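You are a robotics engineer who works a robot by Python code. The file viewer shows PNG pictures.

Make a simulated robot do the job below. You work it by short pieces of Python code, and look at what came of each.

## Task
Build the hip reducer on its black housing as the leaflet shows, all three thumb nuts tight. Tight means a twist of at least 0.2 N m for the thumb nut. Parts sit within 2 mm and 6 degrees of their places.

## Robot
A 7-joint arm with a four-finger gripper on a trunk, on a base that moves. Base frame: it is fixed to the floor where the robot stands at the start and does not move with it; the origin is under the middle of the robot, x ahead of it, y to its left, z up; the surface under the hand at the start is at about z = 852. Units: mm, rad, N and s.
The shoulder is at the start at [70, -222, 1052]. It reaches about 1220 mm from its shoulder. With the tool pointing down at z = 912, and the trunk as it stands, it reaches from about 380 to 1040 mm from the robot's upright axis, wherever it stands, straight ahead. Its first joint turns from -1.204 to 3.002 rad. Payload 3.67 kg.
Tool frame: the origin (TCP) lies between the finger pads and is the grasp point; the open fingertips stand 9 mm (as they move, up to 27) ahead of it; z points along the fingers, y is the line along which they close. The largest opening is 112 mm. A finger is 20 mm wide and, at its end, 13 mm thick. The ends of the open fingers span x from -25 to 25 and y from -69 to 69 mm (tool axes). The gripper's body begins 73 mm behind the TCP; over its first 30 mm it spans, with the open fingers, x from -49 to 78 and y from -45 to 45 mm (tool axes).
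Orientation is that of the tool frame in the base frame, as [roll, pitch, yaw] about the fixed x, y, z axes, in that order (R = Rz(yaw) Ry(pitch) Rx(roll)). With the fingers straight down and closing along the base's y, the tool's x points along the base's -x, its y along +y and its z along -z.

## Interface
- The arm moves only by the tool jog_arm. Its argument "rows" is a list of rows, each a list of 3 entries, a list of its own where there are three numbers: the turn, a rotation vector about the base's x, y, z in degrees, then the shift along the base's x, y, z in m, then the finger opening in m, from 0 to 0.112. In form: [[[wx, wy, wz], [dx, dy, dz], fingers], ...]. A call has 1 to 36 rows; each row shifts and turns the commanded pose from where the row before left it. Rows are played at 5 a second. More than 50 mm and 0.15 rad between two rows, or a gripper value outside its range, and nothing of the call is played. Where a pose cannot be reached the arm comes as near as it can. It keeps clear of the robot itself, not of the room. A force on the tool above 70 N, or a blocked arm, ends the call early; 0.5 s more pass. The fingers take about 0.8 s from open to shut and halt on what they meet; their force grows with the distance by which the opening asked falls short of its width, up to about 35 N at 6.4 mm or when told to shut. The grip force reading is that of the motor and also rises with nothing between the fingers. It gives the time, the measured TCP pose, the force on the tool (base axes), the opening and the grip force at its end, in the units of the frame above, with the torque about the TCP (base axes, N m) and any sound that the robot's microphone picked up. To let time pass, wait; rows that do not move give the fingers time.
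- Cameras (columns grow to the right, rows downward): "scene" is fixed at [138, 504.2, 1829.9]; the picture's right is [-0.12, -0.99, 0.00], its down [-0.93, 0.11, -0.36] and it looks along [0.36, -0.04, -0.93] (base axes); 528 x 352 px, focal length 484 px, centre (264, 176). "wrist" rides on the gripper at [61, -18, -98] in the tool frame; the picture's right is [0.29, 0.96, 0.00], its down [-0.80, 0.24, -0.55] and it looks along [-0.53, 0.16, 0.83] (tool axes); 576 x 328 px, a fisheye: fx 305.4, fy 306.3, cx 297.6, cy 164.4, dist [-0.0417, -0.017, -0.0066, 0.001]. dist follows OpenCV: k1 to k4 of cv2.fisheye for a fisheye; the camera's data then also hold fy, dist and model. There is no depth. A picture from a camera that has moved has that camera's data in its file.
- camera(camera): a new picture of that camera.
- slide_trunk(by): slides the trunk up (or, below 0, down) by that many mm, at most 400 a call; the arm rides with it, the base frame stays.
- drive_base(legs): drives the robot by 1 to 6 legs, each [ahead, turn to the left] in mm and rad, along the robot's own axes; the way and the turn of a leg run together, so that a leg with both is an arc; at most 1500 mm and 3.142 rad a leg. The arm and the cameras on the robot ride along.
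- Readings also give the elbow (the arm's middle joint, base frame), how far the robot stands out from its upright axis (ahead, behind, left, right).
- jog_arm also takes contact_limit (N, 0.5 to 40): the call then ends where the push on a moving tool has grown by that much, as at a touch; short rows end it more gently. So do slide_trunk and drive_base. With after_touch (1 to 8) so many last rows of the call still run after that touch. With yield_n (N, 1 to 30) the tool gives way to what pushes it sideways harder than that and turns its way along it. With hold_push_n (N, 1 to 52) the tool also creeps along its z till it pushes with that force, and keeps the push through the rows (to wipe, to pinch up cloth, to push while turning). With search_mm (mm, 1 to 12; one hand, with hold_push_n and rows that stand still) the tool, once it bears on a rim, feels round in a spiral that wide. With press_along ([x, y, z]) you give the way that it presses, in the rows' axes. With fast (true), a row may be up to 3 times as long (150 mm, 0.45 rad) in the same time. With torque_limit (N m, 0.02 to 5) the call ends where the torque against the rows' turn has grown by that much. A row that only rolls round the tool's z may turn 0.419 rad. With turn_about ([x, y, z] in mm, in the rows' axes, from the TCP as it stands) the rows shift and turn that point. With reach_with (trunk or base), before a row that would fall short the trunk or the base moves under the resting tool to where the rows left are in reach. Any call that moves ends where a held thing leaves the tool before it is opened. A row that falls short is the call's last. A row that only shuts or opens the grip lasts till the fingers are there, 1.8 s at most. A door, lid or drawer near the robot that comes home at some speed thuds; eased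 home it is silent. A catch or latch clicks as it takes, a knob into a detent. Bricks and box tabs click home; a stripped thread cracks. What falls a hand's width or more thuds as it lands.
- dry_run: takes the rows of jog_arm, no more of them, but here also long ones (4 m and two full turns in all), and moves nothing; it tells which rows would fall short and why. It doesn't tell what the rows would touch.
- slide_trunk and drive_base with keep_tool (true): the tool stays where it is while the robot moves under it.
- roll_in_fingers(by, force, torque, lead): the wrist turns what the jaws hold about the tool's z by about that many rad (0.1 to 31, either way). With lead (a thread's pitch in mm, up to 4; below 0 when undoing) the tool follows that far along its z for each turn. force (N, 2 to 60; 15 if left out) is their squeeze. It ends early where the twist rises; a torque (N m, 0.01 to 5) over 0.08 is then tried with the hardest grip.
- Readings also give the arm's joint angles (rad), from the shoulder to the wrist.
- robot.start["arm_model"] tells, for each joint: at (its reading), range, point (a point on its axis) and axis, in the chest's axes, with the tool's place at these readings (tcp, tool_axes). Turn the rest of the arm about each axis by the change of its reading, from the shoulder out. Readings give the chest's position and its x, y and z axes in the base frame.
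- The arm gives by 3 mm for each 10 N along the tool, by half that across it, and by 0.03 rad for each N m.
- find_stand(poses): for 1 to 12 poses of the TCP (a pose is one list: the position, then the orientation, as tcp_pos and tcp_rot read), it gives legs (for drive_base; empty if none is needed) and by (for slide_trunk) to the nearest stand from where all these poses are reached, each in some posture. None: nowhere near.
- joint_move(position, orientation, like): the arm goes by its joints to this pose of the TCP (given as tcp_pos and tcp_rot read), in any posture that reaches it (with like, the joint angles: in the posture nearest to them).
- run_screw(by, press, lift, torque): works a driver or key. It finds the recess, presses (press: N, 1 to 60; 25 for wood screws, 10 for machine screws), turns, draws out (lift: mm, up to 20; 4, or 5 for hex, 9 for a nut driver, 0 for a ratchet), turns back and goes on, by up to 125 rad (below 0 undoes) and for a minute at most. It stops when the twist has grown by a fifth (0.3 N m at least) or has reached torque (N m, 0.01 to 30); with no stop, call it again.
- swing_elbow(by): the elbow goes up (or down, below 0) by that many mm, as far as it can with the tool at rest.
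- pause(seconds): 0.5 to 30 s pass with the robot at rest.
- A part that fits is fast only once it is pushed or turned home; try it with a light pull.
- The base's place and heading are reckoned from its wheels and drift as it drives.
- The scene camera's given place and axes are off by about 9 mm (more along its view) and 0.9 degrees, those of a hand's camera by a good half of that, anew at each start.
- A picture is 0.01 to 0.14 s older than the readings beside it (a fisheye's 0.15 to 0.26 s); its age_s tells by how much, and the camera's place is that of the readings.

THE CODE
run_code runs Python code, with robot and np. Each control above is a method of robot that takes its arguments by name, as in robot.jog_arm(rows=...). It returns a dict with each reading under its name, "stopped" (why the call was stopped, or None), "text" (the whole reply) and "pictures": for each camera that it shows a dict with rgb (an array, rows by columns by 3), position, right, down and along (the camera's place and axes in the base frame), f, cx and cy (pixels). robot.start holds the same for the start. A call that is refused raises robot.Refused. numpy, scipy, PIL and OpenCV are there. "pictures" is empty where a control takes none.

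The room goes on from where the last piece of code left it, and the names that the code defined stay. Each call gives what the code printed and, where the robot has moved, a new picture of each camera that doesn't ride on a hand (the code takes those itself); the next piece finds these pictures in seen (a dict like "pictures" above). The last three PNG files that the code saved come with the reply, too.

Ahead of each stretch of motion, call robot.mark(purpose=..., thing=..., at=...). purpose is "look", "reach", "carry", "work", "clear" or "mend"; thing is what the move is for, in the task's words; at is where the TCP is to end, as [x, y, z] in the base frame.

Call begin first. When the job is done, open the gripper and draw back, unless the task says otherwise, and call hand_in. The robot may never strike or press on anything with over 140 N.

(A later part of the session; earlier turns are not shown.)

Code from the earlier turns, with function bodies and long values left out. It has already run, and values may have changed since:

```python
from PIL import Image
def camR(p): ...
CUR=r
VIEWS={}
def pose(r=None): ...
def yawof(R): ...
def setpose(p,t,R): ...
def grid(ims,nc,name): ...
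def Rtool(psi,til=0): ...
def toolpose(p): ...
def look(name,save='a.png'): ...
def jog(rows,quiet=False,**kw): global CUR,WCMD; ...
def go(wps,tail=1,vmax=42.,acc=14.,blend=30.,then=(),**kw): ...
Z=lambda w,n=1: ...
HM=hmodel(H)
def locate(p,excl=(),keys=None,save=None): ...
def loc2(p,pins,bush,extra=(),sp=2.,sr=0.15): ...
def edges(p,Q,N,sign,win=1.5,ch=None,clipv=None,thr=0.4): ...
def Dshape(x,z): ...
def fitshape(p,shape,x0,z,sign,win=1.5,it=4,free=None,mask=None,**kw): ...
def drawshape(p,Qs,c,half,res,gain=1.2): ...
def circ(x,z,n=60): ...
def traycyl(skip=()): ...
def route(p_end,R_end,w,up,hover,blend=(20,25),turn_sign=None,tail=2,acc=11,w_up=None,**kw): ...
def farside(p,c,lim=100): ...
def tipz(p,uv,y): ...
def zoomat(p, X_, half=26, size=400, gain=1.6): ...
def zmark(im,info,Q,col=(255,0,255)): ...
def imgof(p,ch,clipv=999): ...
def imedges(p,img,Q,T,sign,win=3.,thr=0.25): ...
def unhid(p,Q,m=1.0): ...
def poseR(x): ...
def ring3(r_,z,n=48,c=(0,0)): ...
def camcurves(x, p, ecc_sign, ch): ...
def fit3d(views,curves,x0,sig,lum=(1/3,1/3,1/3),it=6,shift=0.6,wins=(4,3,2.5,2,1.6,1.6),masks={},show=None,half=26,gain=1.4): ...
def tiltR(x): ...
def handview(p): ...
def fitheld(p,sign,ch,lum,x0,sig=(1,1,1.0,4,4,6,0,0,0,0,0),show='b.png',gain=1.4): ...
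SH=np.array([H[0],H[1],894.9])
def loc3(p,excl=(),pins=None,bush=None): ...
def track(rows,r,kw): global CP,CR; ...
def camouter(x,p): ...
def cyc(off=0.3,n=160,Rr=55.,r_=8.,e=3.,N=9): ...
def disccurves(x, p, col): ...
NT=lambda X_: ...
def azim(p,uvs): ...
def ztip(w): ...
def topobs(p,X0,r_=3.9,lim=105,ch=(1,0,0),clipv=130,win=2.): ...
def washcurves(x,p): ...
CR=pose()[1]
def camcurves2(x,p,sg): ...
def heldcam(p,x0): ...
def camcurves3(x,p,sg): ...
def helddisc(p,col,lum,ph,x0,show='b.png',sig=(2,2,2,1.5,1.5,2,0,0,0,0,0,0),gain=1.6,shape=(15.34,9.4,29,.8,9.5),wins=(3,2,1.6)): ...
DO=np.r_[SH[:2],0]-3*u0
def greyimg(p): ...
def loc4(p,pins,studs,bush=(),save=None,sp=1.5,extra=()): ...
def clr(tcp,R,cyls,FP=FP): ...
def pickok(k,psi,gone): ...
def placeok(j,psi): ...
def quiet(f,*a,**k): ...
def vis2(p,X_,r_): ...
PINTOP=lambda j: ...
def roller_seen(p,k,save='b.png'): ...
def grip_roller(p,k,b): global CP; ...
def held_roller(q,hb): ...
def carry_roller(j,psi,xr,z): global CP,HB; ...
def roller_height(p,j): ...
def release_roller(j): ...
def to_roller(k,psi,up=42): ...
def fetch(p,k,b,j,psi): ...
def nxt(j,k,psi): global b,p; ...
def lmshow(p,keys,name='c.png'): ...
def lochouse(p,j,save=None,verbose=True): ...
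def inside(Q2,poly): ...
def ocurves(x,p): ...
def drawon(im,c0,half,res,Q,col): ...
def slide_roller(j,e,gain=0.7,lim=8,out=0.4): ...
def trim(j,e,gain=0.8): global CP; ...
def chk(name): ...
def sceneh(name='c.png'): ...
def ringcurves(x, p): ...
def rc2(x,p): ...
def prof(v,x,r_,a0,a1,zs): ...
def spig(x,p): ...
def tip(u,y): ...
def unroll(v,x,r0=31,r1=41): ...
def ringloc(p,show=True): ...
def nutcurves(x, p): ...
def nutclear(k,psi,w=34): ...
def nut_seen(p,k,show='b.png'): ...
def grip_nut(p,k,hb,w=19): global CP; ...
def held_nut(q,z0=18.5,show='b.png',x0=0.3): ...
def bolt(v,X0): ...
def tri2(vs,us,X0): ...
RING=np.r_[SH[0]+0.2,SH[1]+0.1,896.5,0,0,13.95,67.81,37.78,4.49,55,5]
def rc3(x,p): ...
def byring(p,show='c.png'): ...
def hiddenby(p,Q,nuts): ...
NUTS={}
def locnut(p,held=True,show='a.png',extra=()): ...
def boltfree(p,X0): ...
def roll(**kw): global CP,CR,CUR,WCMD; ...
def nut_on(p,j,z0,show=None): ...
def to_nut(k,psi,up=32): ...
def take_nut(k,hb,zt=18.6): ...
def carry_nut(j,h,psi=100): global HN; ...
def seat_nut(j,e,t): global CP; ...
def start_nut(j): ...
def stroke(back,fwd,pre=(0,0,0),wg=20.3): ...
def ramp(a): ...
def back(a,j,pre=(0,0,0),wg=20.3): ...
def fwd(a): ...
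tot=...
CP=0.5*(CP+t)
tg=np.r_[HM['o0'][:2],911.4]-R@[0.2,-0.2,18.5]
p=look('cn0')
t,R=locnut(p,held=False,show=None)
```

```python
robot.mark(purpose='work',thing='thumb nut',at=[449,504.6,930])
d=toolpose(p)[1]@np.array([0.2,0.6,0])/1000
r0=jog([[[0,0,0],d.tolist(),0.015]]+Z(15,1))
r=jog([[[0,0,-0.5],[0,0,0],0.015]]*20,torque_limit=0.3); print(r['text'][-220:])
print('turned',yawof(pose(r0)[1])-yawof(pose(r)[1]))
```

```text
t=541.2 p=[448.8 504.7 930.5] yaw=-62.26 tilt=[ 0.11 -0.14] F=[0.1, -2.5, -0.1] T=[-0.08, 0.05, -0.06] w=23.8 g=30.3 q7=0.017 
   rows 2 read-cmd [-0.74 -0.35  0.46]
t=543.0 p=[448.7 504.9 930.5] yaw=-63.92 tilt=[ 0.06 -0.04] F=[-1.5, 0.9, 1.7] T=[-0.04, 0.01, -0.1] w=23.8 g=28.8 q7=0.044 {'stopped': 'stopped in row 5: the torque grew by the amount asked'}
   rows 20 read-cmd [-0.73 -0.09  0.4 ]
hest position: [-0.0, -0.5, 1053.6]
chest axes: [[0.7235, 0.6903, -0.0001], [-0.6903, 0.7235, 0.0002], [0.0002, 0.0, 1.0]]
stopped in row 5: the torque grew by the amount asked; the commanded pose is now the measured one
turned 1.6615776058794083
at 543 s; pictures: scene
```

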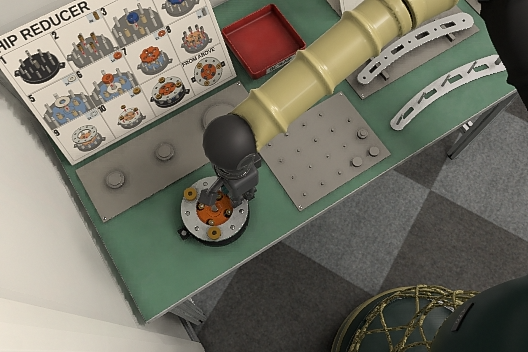

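```python
tg=CP+[25,-55,140]
robot.mark(purpose='clear',thing='thumb nut',at=tg.tolist())
jog(Z(36,1),quiet=True)
go([(CP+[0,0,45],CR,44),(tg,CR,80)],acc=10,blend=[25],tail=2)
p=look('final'); sceneh('c.png')
x=fit3d([p],rc2,RING,[3,3,3,1,1,2,0,0,0,0,0],shift=0.02,wins=(5,4,3,2,1.6))
def rc4(x,p): return rc2(x,p)
Rd=poseR(RING)@poseR(x).T; q=dict(p); setpose(q,RING[:3]+Rd@(p['position']-x[:3]),Rd@camR(p))
grid([zoomat(q,RING[:3],85,900,1.2)[0]],1,'b.png')
```

```text
t=545.7 p=[ 473.3  449.9 1069.1] yaw=-63.23 tilt=[-0.13 -0.07] F=[-0.6, 0.2, 0.3] T=[-0.01, 0.01, -0.03] w=79.2 g=0.0 q7=-0.047 {'mean force': [0.16, -0.35, 0.17]}
   rows 10 read-cmd [-0.76 -0.05 -1.4 ]
fit [425.66 555.18 897.16   0.24  -0.09  13.81  67.81  37.78   4.49  55.     5.  ] med 0.09 n 35 shift [ 0. -0.]
at 546 s; pictures: scene, a.png, c.png, b.png
```

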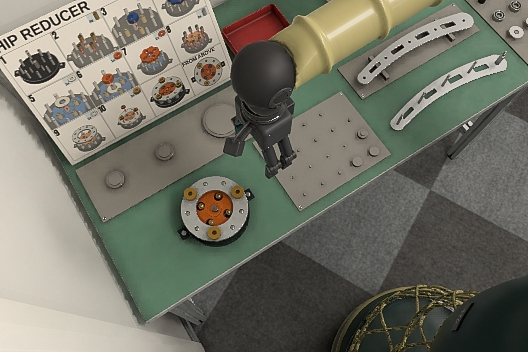

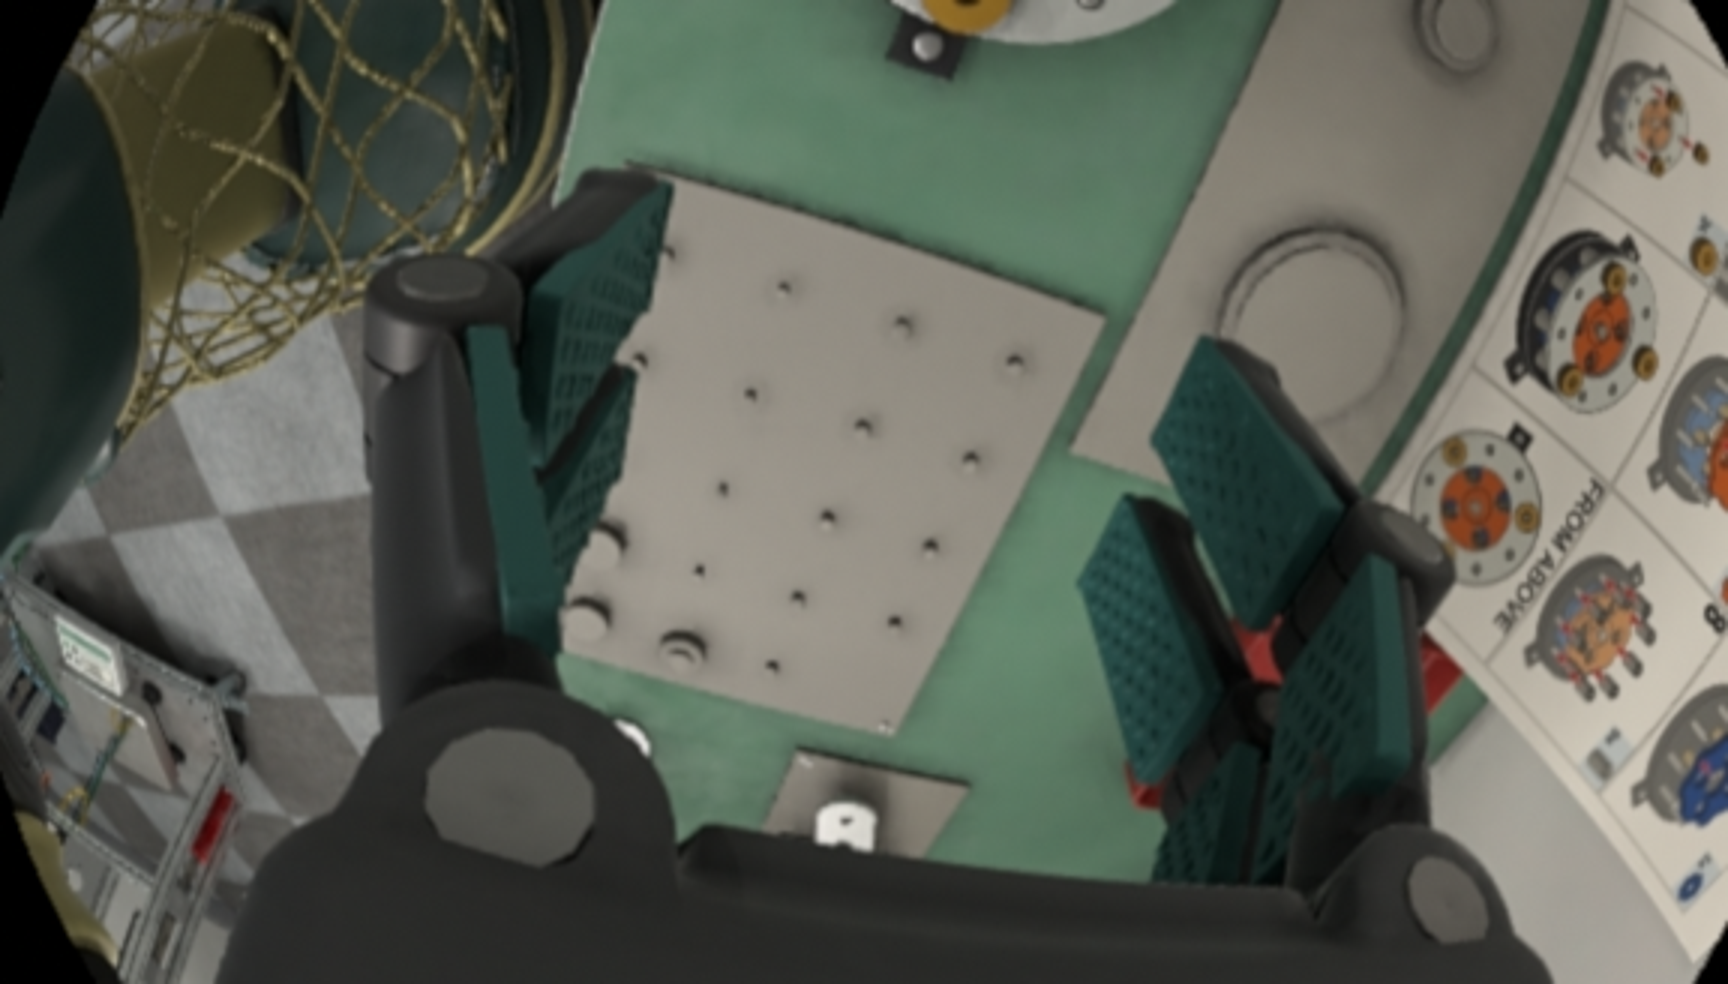

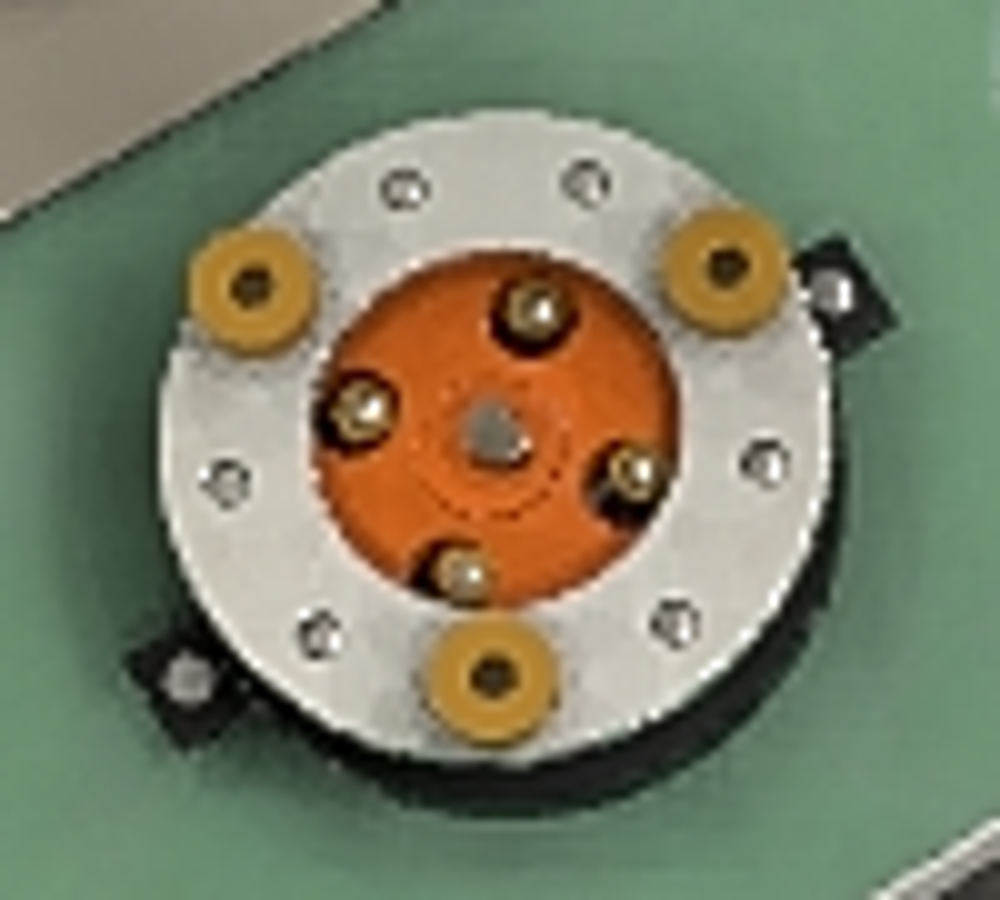

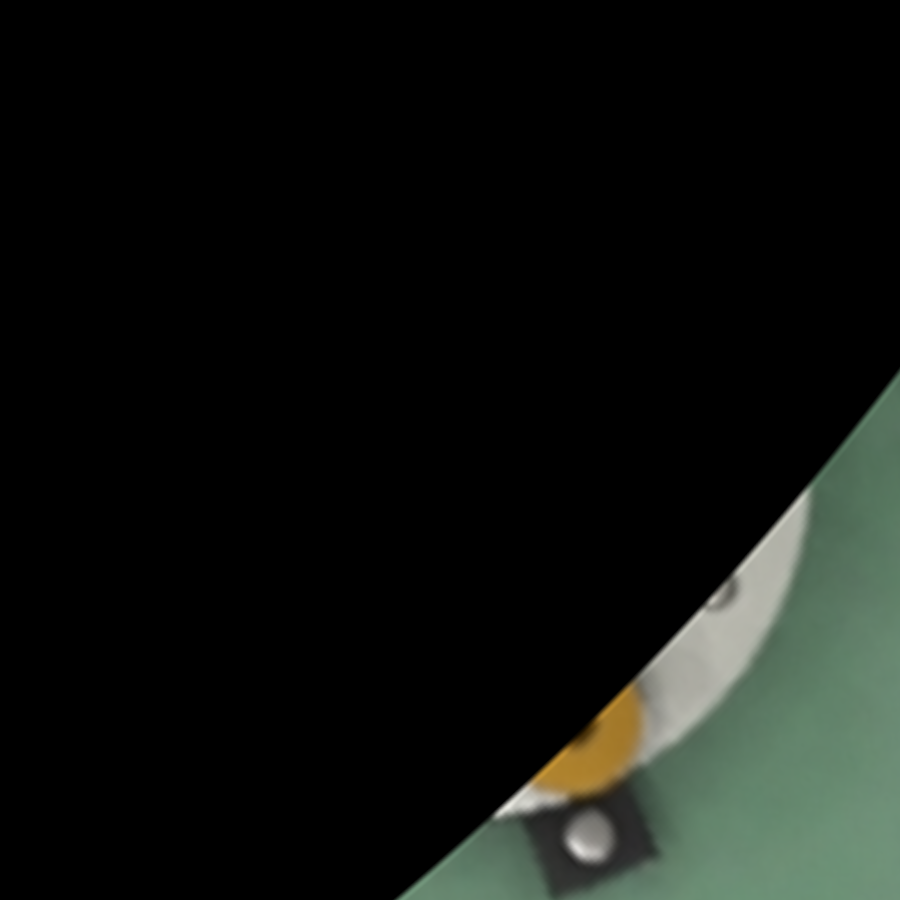

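```python
def inner(x,p):
    out=[]
    for Q,T,sg,ch,vis in disccurves(x,p,'orange')[3:]:
        S=p['position']+(Q-p['position'])*((p['position'][2]-896.5)/(p['position'][2]-Q[:,2]))[:,None]
        out.append((Q,T,sg,ch,vis&(np.hypot(*(S-SH)[:,:2].T)<36.5)))
    return out
last=[n for n in VIEWS if n.startswith('sn3_')][-1]
xf=fit3d([VIEWS[n] for n in ('hn6','hn3',last,'cn0','tn3c')],inner,[DO[0],DO[1],888.3,0,0,-21,14.9,9,28.8,0.9,9.5,22.4],[2,2,2,2,2,4,0,0.3,0,0,0,0],shift=0.3,wins=(3,2.5,2,1.6),show='b.png',half=42)
print('orange disc off its place',xf[:2]-DO[:2],'z',xf[2],'tilt',xf[3:5],'turn',xf[5]+21.05)
a=robot.start['pictures']['scene']['rgb']; b_=robot.camera(camera='scene')['pictures']['scene']['rgb']
Image.fromarray(np.vstack([a,b_])).resize((1056,1408),Image.BICUBIC).save('a.png')
```

```text
fit [425.44 556.99 889.26  -0.32  -0.39 -23.28  14.9    9.25  28.8    0.9    9.5   22.4 ] med 0.19 n 323 shift [ 0.31 -0.   -0.16  0.01 -0.01  0.02 -0.38  0.12  0.06 -0.3 ]
orange disc off its place [ 0.01 -0.65] z 889.2626093693999 tilt [-0.32 -0.39] turn -2.230217034921594
at 546 s; pictures: b.png, a.png
```

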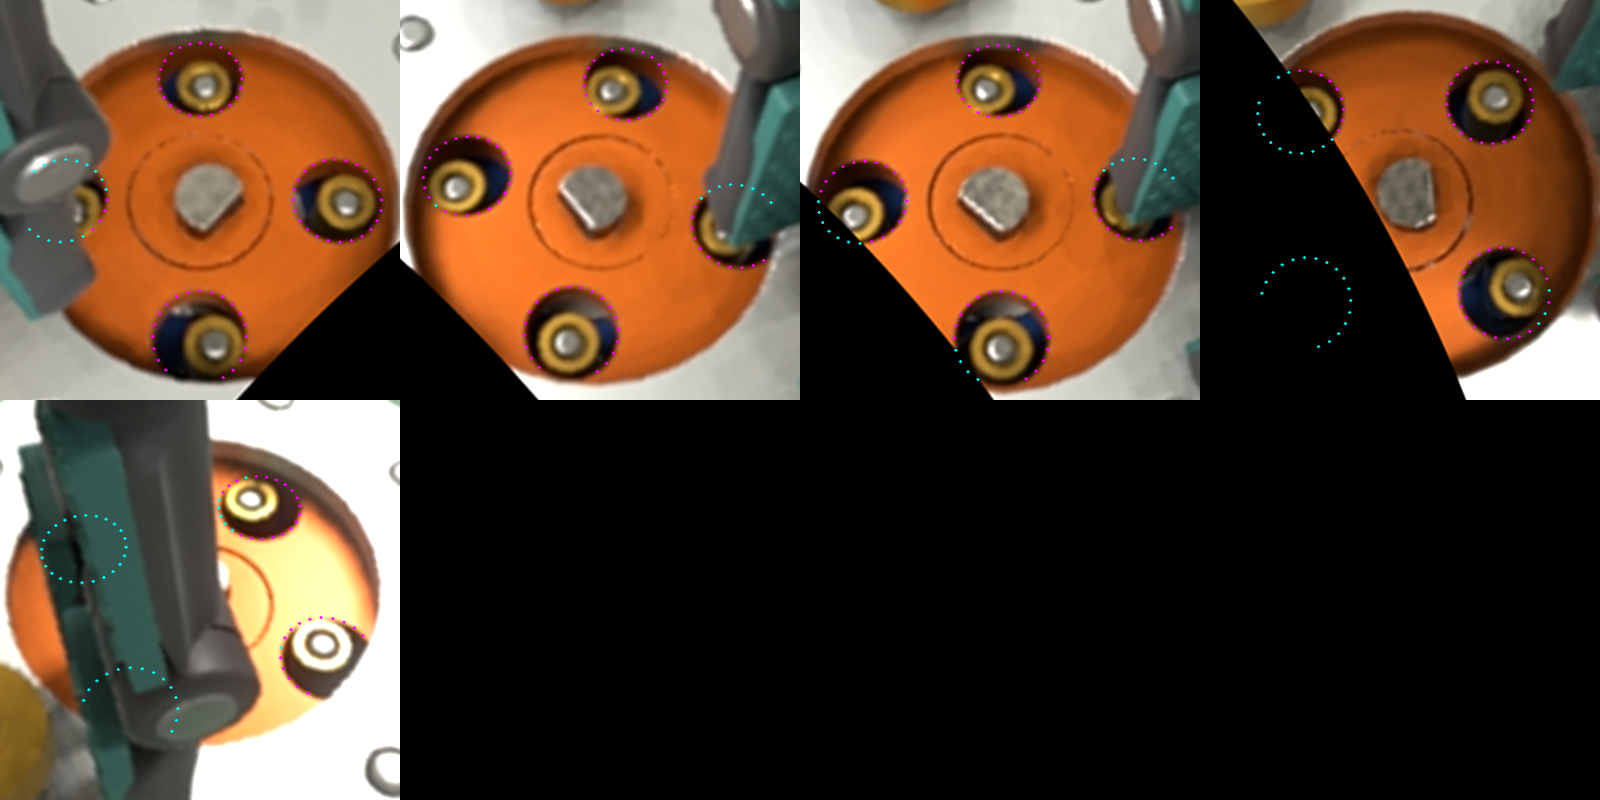

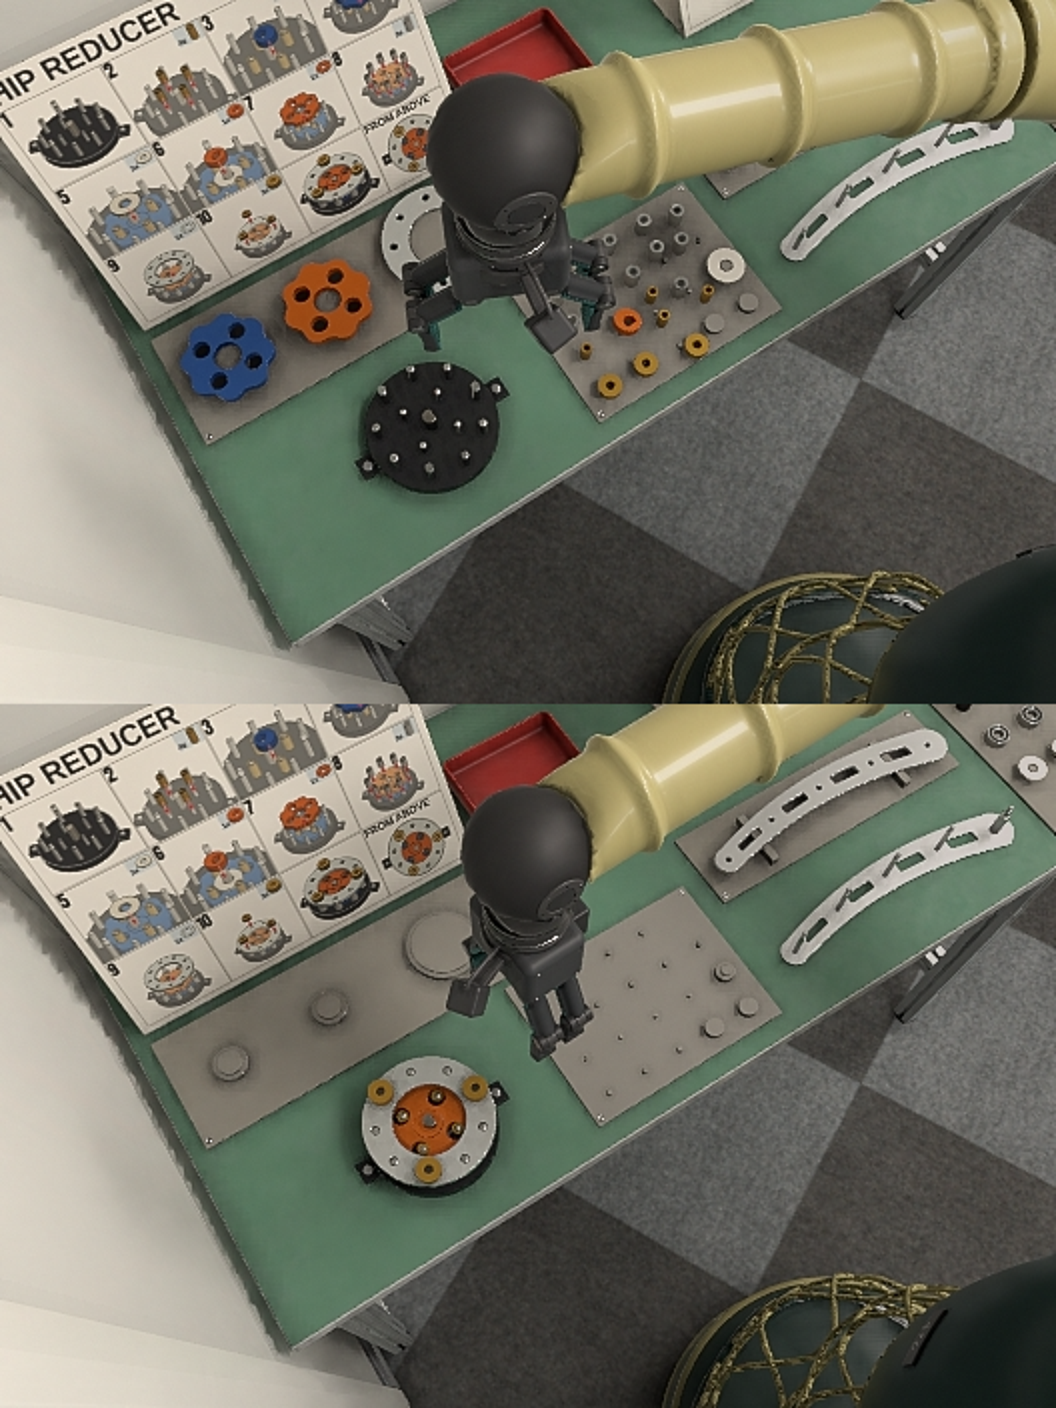

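Request:
hand_in()

```text
Handed in.
```

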